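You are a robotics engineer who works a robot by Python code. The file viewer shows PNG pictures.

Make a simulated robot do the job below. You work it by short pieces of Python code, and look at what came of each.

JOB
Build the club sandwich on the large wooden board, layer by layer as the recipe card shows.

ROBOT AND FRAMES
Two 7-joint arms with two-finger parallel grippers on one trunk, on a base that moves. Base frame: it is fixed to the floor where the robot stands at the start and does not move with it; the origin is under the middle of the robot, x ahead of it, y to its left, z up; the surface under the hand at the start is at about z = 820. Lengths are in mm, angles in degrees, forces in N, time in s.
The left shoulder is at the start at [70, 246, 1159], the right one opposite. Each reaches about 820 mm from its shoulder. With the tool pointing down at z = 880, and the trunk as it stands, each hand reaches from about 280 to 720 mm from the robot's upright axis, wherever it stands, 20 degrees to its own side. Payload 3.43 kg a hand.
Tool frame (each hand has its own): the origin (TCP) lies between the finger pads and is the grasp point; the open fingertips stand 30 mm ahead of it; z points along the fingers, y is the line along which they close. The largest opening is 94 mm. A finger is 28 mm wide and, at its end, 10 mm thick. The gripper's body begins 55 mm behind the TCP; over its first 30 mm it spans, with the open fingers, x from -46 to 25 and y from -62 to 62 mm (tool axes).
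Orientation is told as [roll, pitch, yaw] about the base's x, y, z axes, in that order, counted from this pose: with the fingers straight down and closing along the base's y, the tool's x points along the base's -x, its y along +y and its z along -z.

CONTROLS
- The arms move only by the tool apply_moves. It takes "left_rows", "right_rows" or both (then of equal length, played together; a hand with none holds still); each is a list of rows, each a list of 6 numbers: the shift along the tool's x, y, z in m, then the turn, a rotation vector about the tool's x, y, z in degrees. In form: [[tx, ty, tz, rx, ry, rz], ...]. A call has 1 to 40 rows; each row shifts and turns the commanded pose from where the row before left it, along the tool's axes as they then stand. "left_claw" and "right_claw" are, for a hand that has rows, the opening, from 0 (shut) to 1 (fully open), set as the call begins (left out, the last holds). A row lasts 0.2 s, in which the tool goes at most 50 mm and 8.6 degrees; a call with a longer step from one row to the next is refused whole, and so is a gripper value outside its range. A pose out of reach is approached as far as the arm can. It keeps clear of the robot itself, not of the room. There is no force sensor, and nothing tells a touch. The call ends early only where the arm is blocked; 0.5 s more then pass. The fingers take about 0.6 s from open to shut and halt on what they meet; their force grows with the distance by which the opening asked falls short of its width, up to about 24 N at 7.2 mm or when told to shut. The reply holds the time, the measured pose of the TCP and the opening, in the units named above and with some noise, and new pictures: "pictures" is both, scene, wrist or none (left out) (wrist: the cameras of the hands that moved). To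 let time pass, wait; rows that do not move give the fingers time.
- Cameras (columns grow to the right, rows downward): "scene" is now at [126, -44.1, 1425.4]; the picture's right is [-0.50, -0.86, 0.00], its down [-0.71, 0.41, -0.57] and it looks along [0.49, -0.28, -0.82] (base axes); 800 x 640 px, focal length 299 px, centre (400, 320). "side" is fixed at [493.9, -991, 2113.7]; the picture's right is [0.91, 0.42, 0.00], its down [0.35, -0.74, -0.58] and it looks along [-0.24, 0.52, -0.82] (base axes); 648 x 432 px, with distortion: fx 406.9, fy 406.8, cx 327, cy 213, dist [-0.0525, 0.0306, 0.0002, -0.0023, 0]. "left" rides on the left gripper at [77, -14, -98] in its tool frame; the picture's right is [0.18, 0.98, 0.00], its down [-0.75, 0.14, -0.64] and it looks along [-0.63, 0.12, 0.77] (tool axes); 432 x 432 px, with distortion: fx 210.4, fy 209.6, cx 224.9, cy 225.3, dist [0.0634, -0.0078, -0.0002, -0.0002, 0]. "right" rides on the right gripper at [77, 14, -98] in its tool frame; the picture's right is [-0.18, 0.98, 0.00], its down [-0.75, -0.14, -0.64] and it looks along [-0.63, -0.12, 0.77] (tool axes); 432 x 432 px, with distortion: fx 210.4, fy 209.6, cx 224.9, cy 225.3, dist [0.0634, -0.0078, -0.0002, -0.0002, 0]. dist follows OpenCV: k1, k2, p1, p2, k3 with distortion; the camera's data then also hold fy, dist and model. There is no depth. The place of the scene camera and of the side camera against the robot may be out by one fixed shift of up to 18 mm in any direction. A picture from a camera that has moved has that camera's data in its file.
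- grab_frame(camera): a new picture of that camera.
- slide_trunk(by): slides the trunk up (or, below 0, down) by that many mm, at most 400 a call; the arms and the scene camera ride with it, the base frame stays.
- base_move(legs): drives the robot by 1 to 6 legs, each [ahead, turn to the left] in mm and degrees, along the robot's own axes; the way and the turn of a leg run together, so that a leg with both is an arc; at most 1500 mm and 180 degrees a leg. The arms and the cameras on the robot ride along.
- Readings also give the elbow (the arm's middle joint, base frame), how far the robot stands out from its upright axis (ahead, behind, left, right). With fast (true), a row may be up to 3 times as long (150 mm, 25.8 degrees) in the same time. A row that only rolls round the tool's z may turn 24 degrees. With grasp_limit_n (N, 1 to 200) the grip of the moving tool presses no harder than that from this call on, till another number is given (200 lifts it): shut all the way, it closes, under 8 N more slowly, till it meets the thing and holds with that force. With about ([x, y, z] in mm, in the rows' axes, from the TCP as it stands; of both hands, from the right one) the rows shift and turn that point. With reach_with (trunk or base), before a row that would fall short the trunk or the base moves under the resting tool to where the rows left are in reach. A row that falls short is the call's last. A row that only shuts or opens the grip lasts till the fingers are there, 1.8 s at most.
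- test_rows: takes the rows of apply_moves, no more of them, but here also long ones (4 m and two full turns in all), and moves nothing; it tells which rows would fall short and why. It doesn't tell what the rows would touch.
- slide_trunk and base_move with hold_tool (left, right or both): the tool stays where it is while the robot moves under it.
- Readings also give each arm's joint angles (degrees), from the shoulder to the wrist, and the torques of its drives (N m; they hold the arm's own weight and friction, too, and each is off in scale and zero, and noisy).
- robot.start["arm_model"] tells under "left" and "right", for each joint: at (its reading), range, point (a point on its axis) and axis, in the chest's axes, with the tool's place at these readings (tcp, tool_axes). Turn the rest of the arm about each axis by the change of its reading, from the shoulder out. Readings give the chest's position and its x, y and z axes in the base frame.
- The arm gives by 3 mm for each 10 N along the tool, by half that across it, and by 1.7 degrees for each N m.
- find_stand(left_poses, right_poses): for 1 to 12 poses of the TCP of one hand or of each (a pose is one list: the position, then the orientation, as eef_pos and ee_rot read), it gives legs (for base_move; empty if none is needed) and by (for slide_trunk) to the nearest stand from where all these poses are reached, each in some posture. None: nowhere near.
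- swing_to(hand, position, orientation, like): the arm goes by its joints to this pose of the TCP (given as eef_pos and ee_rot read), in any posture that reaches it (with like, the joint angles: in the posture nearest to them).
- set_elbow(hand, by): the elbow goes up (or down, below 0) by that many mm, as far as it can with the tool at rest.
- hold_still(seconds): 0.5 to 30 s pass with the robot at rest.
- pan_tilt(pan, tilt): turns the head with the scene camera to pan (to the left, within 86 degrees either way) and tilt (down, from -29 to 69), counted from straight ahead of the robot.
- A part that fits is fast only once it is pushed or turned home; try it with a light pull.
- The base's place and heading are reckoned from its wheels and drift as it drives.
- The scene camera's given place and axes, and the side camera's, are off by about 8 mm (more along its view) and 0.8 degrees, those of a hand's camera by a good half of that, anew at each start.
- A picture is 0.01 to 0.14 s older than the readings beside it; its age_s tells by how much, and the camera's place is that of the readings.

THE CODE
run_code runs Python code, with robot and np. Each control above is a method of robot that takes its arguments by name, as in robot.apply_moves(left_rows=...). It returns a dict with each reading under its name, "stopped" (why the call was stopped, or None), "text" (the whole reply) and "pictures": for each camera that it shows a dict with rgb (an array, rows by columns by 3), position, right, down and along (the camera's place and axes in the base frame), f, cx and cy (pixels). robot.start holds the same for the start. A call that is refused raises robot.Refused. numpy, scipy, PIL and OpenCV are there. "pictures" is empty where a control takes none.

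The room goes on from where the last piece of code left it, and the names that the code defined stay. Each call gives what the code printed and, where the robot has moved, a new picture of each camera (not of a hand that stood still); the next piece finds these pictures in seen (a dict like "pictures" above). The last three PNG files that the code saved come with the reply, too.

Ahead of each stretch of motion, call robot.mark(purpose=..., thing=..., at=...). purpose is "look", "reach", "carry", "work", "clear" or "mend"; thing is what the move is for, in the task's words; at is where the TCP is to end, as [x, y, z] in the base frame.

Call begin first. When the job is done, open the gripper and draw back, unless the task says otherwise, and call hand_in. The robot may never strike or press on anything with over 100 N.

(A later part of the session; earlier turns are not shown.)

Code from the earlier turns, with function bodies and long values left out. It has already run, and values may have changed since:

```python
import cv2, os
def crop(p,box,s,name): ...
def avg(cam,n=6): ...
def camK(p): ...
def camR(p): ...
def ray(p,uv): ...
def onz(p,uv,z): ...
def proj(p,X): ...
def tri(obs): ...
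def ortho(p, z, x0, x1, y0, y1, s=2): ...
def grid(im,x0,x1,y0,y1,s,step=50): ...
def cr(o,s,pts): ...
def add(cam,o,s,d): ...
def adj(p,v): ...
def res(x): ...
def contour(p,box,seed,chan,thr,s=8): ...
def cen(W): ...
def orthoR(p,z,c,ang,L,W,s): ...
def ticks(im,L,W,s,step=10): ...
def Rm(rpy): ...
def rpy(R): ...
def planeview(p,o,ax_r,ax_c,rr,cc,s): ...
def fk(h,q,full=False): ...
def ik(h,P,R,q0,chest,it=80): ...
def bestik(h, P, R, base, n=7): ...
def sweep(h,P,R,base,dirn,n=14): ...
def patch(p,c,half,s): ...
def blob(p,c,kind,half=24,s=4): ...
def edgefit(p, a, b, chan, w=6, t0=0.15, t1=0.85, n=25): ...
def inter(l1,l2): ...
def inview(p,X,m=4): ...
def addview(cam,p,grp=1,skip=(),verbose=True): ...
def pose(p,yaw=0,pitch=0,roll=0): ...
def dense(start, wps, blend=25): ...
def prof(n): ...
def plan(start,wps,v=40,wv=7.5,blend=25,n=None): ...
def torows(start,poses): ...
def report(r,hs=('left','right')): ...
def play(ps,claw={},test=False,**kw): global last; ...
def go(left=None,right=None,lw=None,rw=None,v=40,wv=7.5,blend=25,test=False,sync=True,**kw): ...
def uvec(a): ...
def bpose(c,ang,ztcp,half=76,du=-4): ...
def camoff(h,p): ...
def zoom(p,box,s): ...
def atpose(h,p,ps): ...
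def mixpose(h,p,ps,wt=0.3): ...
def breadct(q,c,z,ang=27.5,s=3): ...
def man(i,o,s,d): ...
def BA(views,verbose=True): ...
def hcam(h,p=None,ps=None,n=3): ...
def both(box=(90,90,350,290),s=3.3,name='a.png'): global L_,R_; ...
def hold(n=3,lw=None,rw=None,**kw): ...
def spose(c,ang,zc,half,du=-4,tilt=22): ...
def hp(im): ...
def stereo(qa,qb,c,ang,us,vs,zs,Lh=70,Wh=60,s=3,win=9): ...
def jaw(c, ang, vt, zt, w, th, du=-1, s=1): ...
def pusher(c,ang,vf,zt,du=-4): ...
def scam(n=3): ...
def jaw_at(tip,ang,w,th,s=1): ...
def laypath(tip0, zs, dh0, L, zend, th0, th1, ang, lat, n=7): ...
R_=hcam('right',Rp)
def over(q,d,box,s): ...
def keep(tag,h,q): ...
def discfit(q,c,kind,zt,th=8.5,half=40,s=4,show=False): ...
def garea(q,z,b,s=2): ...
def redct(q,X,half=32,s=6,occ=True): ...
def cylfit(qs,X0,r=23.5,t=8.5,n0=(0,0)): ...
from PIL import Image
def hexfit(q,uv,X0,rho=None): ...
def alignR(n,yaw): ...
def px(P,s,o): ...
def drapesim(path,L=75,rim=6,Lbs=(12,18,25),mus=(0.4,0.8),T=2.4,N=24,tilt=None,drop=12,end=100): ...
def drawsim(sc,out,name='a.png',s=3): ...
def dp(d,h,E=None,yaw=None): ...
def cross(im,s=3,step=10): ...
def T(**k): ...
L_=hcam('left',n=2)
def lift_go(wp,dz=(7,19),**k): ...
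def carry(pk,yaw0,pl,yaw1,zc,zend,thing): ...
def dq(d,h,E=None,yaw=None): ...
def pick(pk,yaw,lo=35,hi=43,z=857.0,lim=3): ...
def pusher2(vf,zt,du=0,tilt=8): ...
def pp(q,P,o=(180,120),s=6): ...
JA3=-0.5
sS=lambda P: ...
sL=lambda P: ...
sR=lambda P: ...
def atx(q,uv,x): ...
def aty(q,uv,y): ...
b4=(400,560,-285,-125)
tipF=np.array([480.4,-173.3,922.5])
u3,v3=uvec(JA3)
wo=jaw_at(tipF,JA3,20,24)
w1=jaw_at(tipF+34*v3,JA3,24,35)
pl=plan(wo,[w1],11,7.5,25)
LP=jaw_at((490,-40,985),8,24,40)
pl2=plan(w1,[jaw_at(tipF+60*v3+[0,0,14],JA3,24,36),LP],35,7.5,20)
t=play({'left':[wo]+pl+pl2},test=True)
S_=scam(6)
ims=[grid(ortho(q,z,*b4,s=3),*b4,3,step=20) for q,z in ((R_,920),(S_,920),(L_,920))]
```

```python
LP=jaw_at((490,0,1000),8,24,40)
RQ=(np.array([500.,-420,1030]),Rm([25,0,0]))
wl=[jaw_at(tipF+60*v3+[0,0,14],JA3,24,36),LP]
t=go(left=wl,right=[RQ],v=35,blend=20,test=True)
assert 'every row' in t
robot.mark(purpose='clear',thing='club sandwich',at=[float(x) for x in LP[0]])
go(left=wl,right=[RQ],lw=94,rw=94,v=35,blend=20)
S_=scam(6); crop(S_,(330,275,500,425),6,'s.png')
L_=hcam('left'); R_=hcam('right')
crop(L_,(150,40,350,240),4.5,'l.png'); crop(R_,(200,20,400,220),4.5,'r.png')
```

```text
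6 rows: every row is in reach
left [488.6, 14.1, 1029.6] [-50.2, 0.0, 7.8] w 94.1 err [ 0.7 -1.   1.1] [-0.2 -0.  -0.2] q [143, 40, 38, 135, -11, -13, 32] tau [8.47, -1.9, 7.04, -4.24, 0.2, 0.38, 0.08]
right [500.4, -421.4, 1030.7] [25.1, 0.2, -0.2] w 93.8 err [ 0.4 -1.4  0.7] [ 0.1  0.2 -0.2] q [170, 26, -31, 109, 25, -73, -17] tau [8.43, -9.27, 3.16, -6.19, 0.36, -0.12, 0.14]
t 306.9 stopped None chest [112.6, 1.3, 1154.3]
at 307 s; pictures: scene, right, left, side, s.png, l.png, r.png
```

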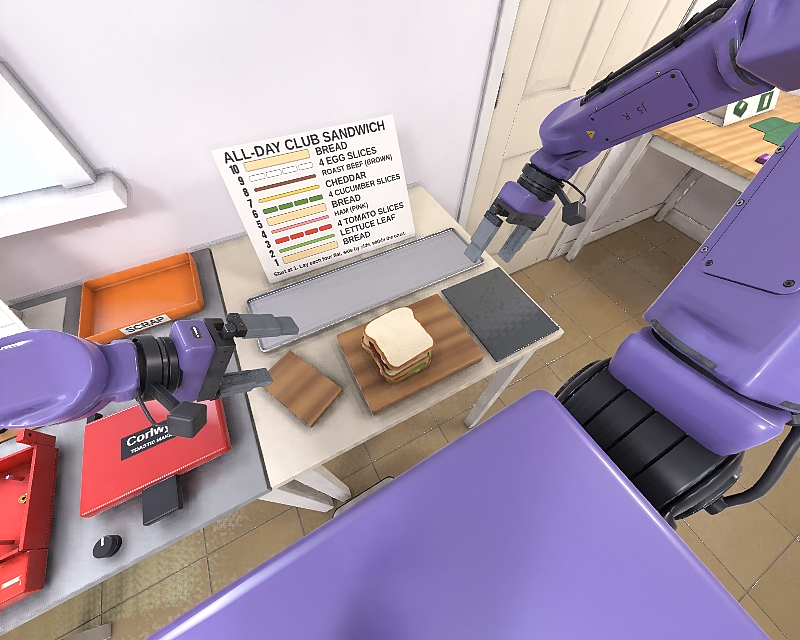

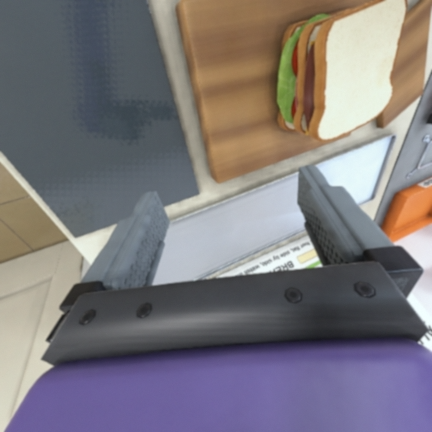

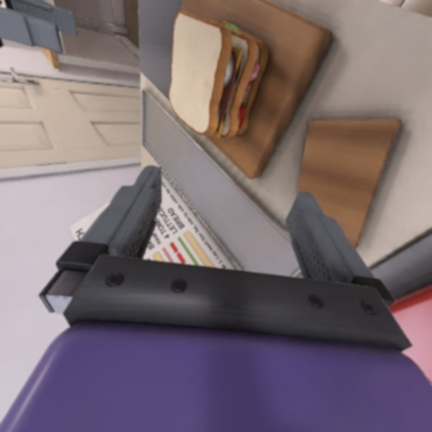

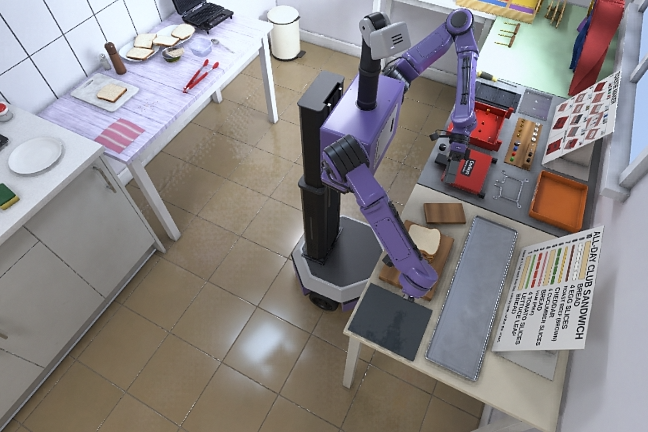

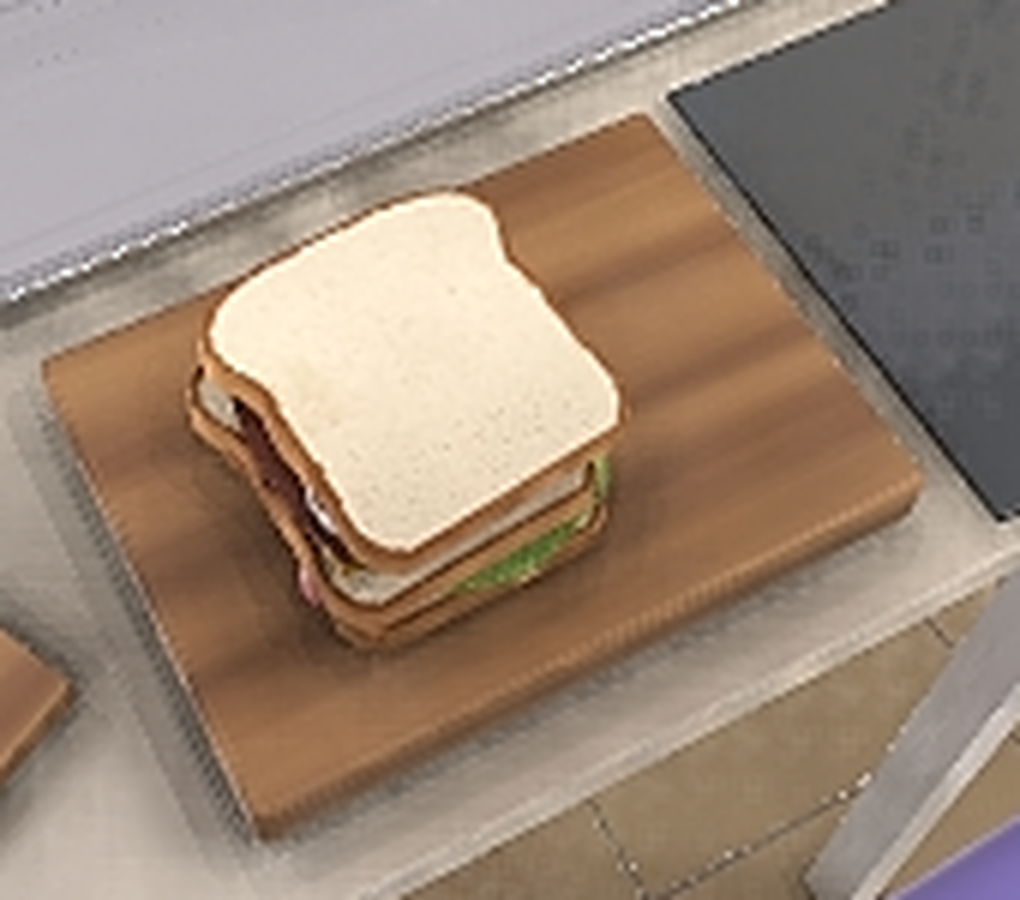

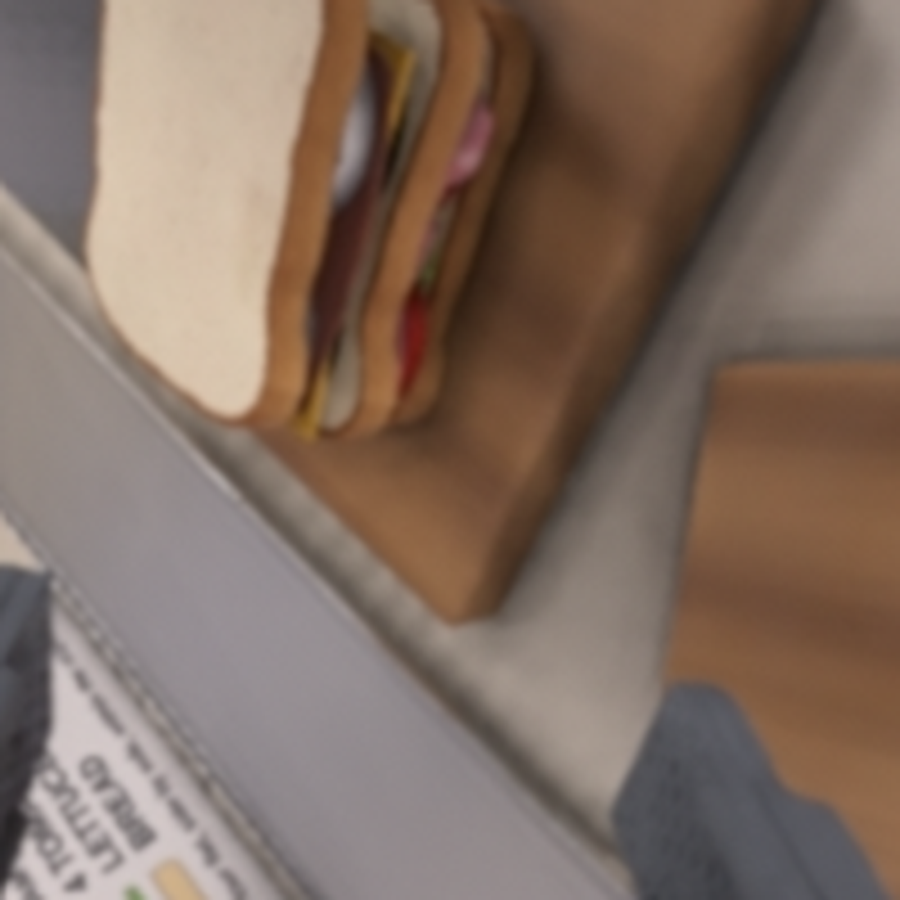

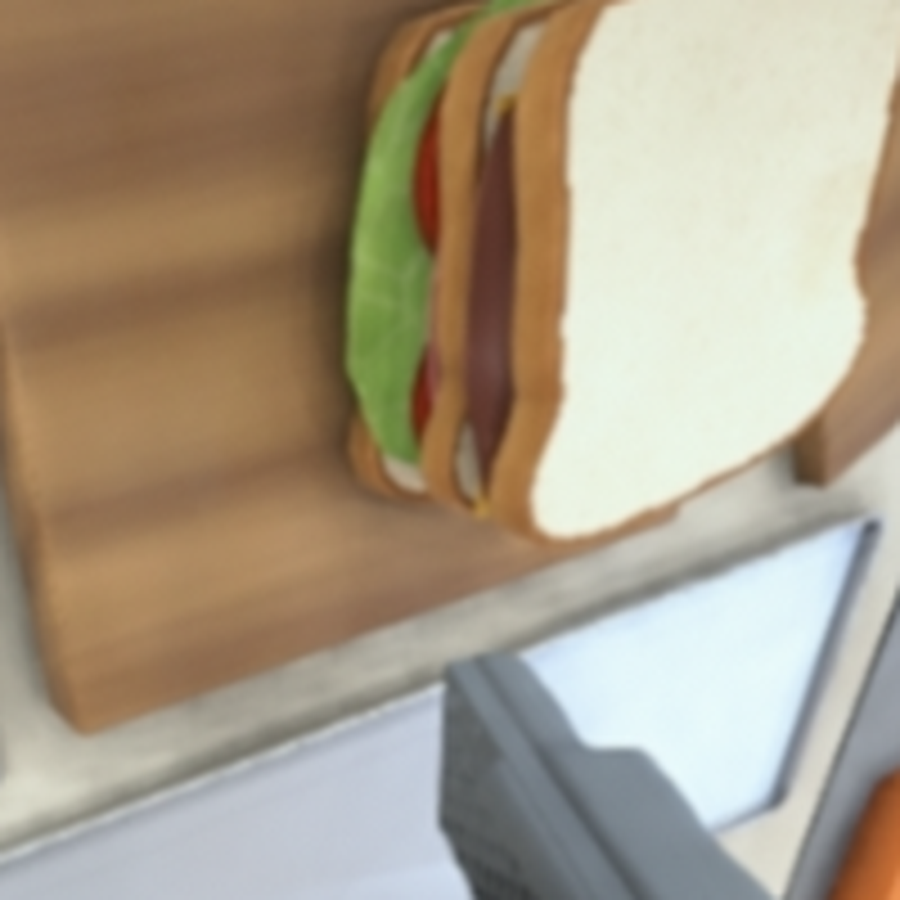

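```python
robot.hold_still(seconds=4)
S2=scam(6); R2=hcam('right'); L2=hcam('left')
for nm,a_,b_,box in (('scene',S_,S2,(350,295,445,390)),('right',R_,R2,(270,0,410,145)),('left',L_,L2,(165,5,275,145))):
    A=cv2.cvtColor(a_['rgb'],cv2.COLOR_RGB2GRAY)[box[1]:box[3],box[0]:box[2]].astype(np.float32)
    B=cv2.cvtColor(b_['rgb'],cv2.COLOR_RGB2GRAY)[box[1]:box[3],box[0]:box[2]].astype(np.float32)
    print(nm,'shift px',np.round(cv2.phaseCorrelate(A,B)[0],2),'mean diff',np.abs(A-B).mean().round(2))
sd=avg('side',5)['rgb']; s0=robot.start['pictures']['side']['rgb']
box=(335,70,610,420)
ims=[np.array(Image.fromarray(x).crop(box).resize((688,875),Image.LANCZOS)) for x in (s0,sd)]
Image.fromarray(np.hstack(ims)).save('a.png')
crop(S2,(205,105,425,295),4.5,'s.png')
```

```text
scene shift px [0.04 0.04] mean diff 2.02
right shift px [ 0.45 -0.18] mean diff 5.36
left shift px [-0.78 -0.15] mean diff 8.58
at 311 s; pictures: scene, side, a.png, s.png
```

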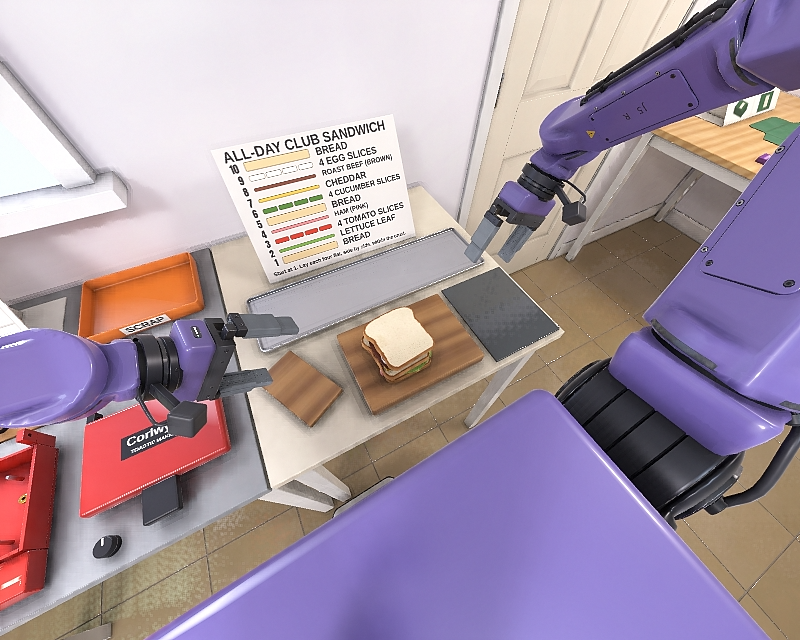

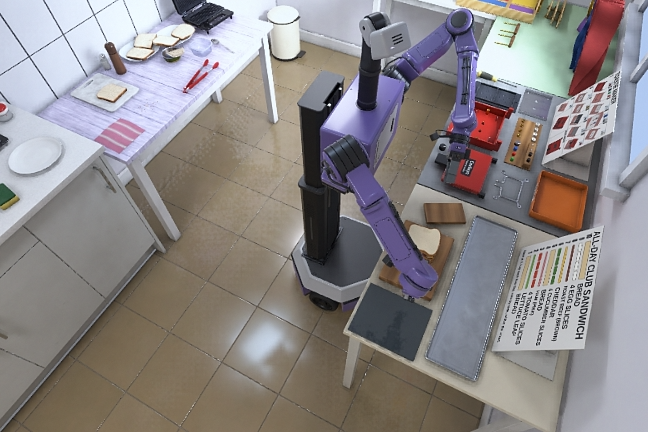

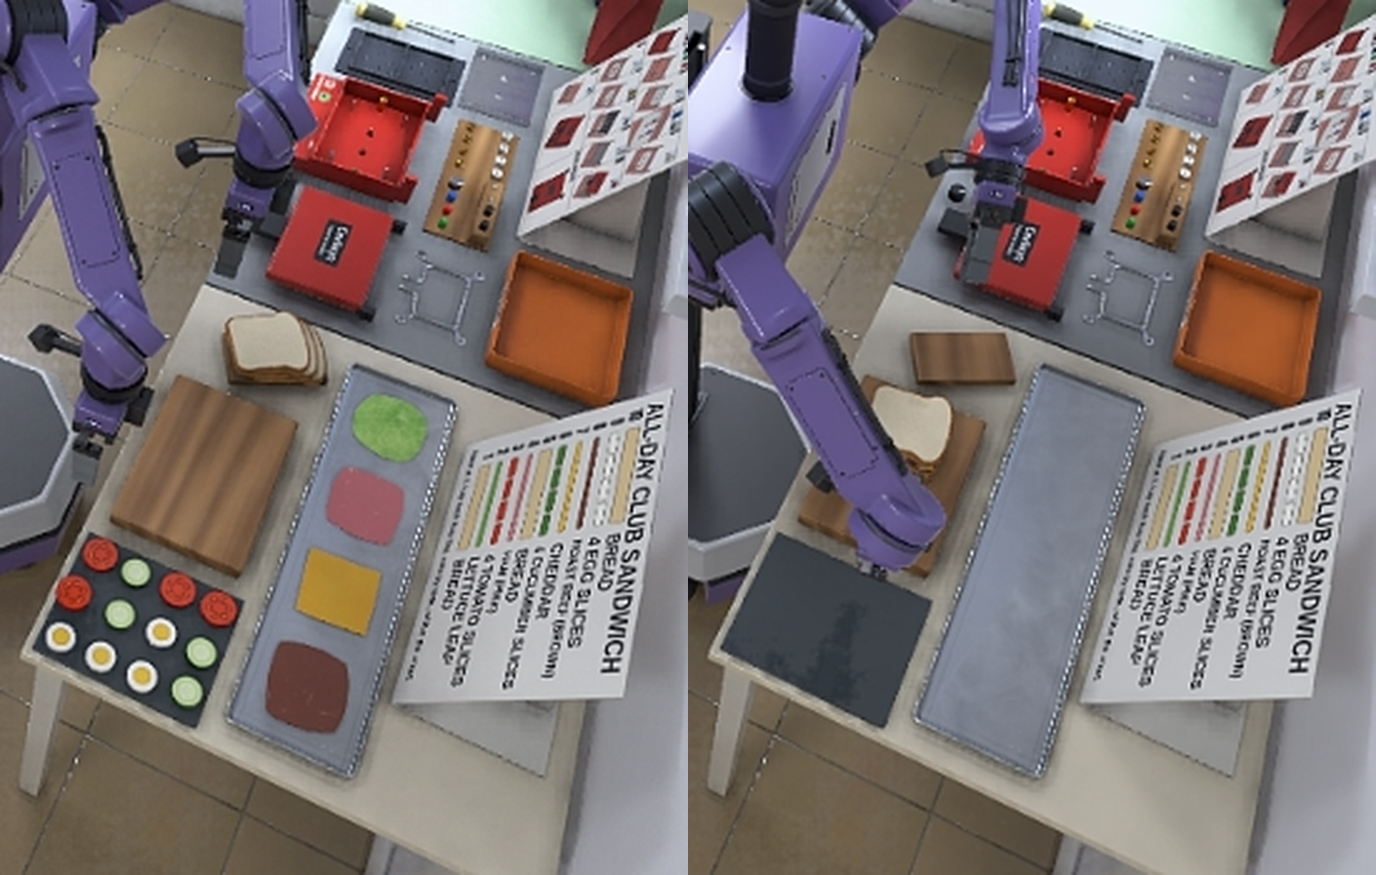

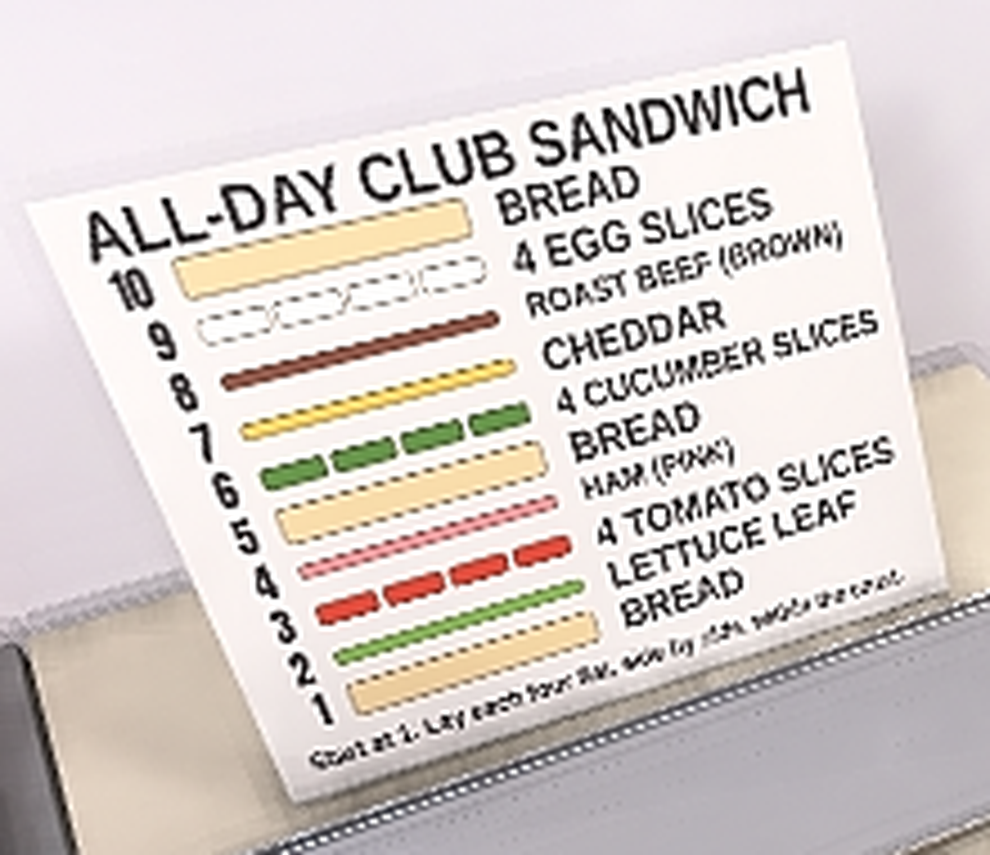

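Request:
hand_in()

```text
Handed in.
```

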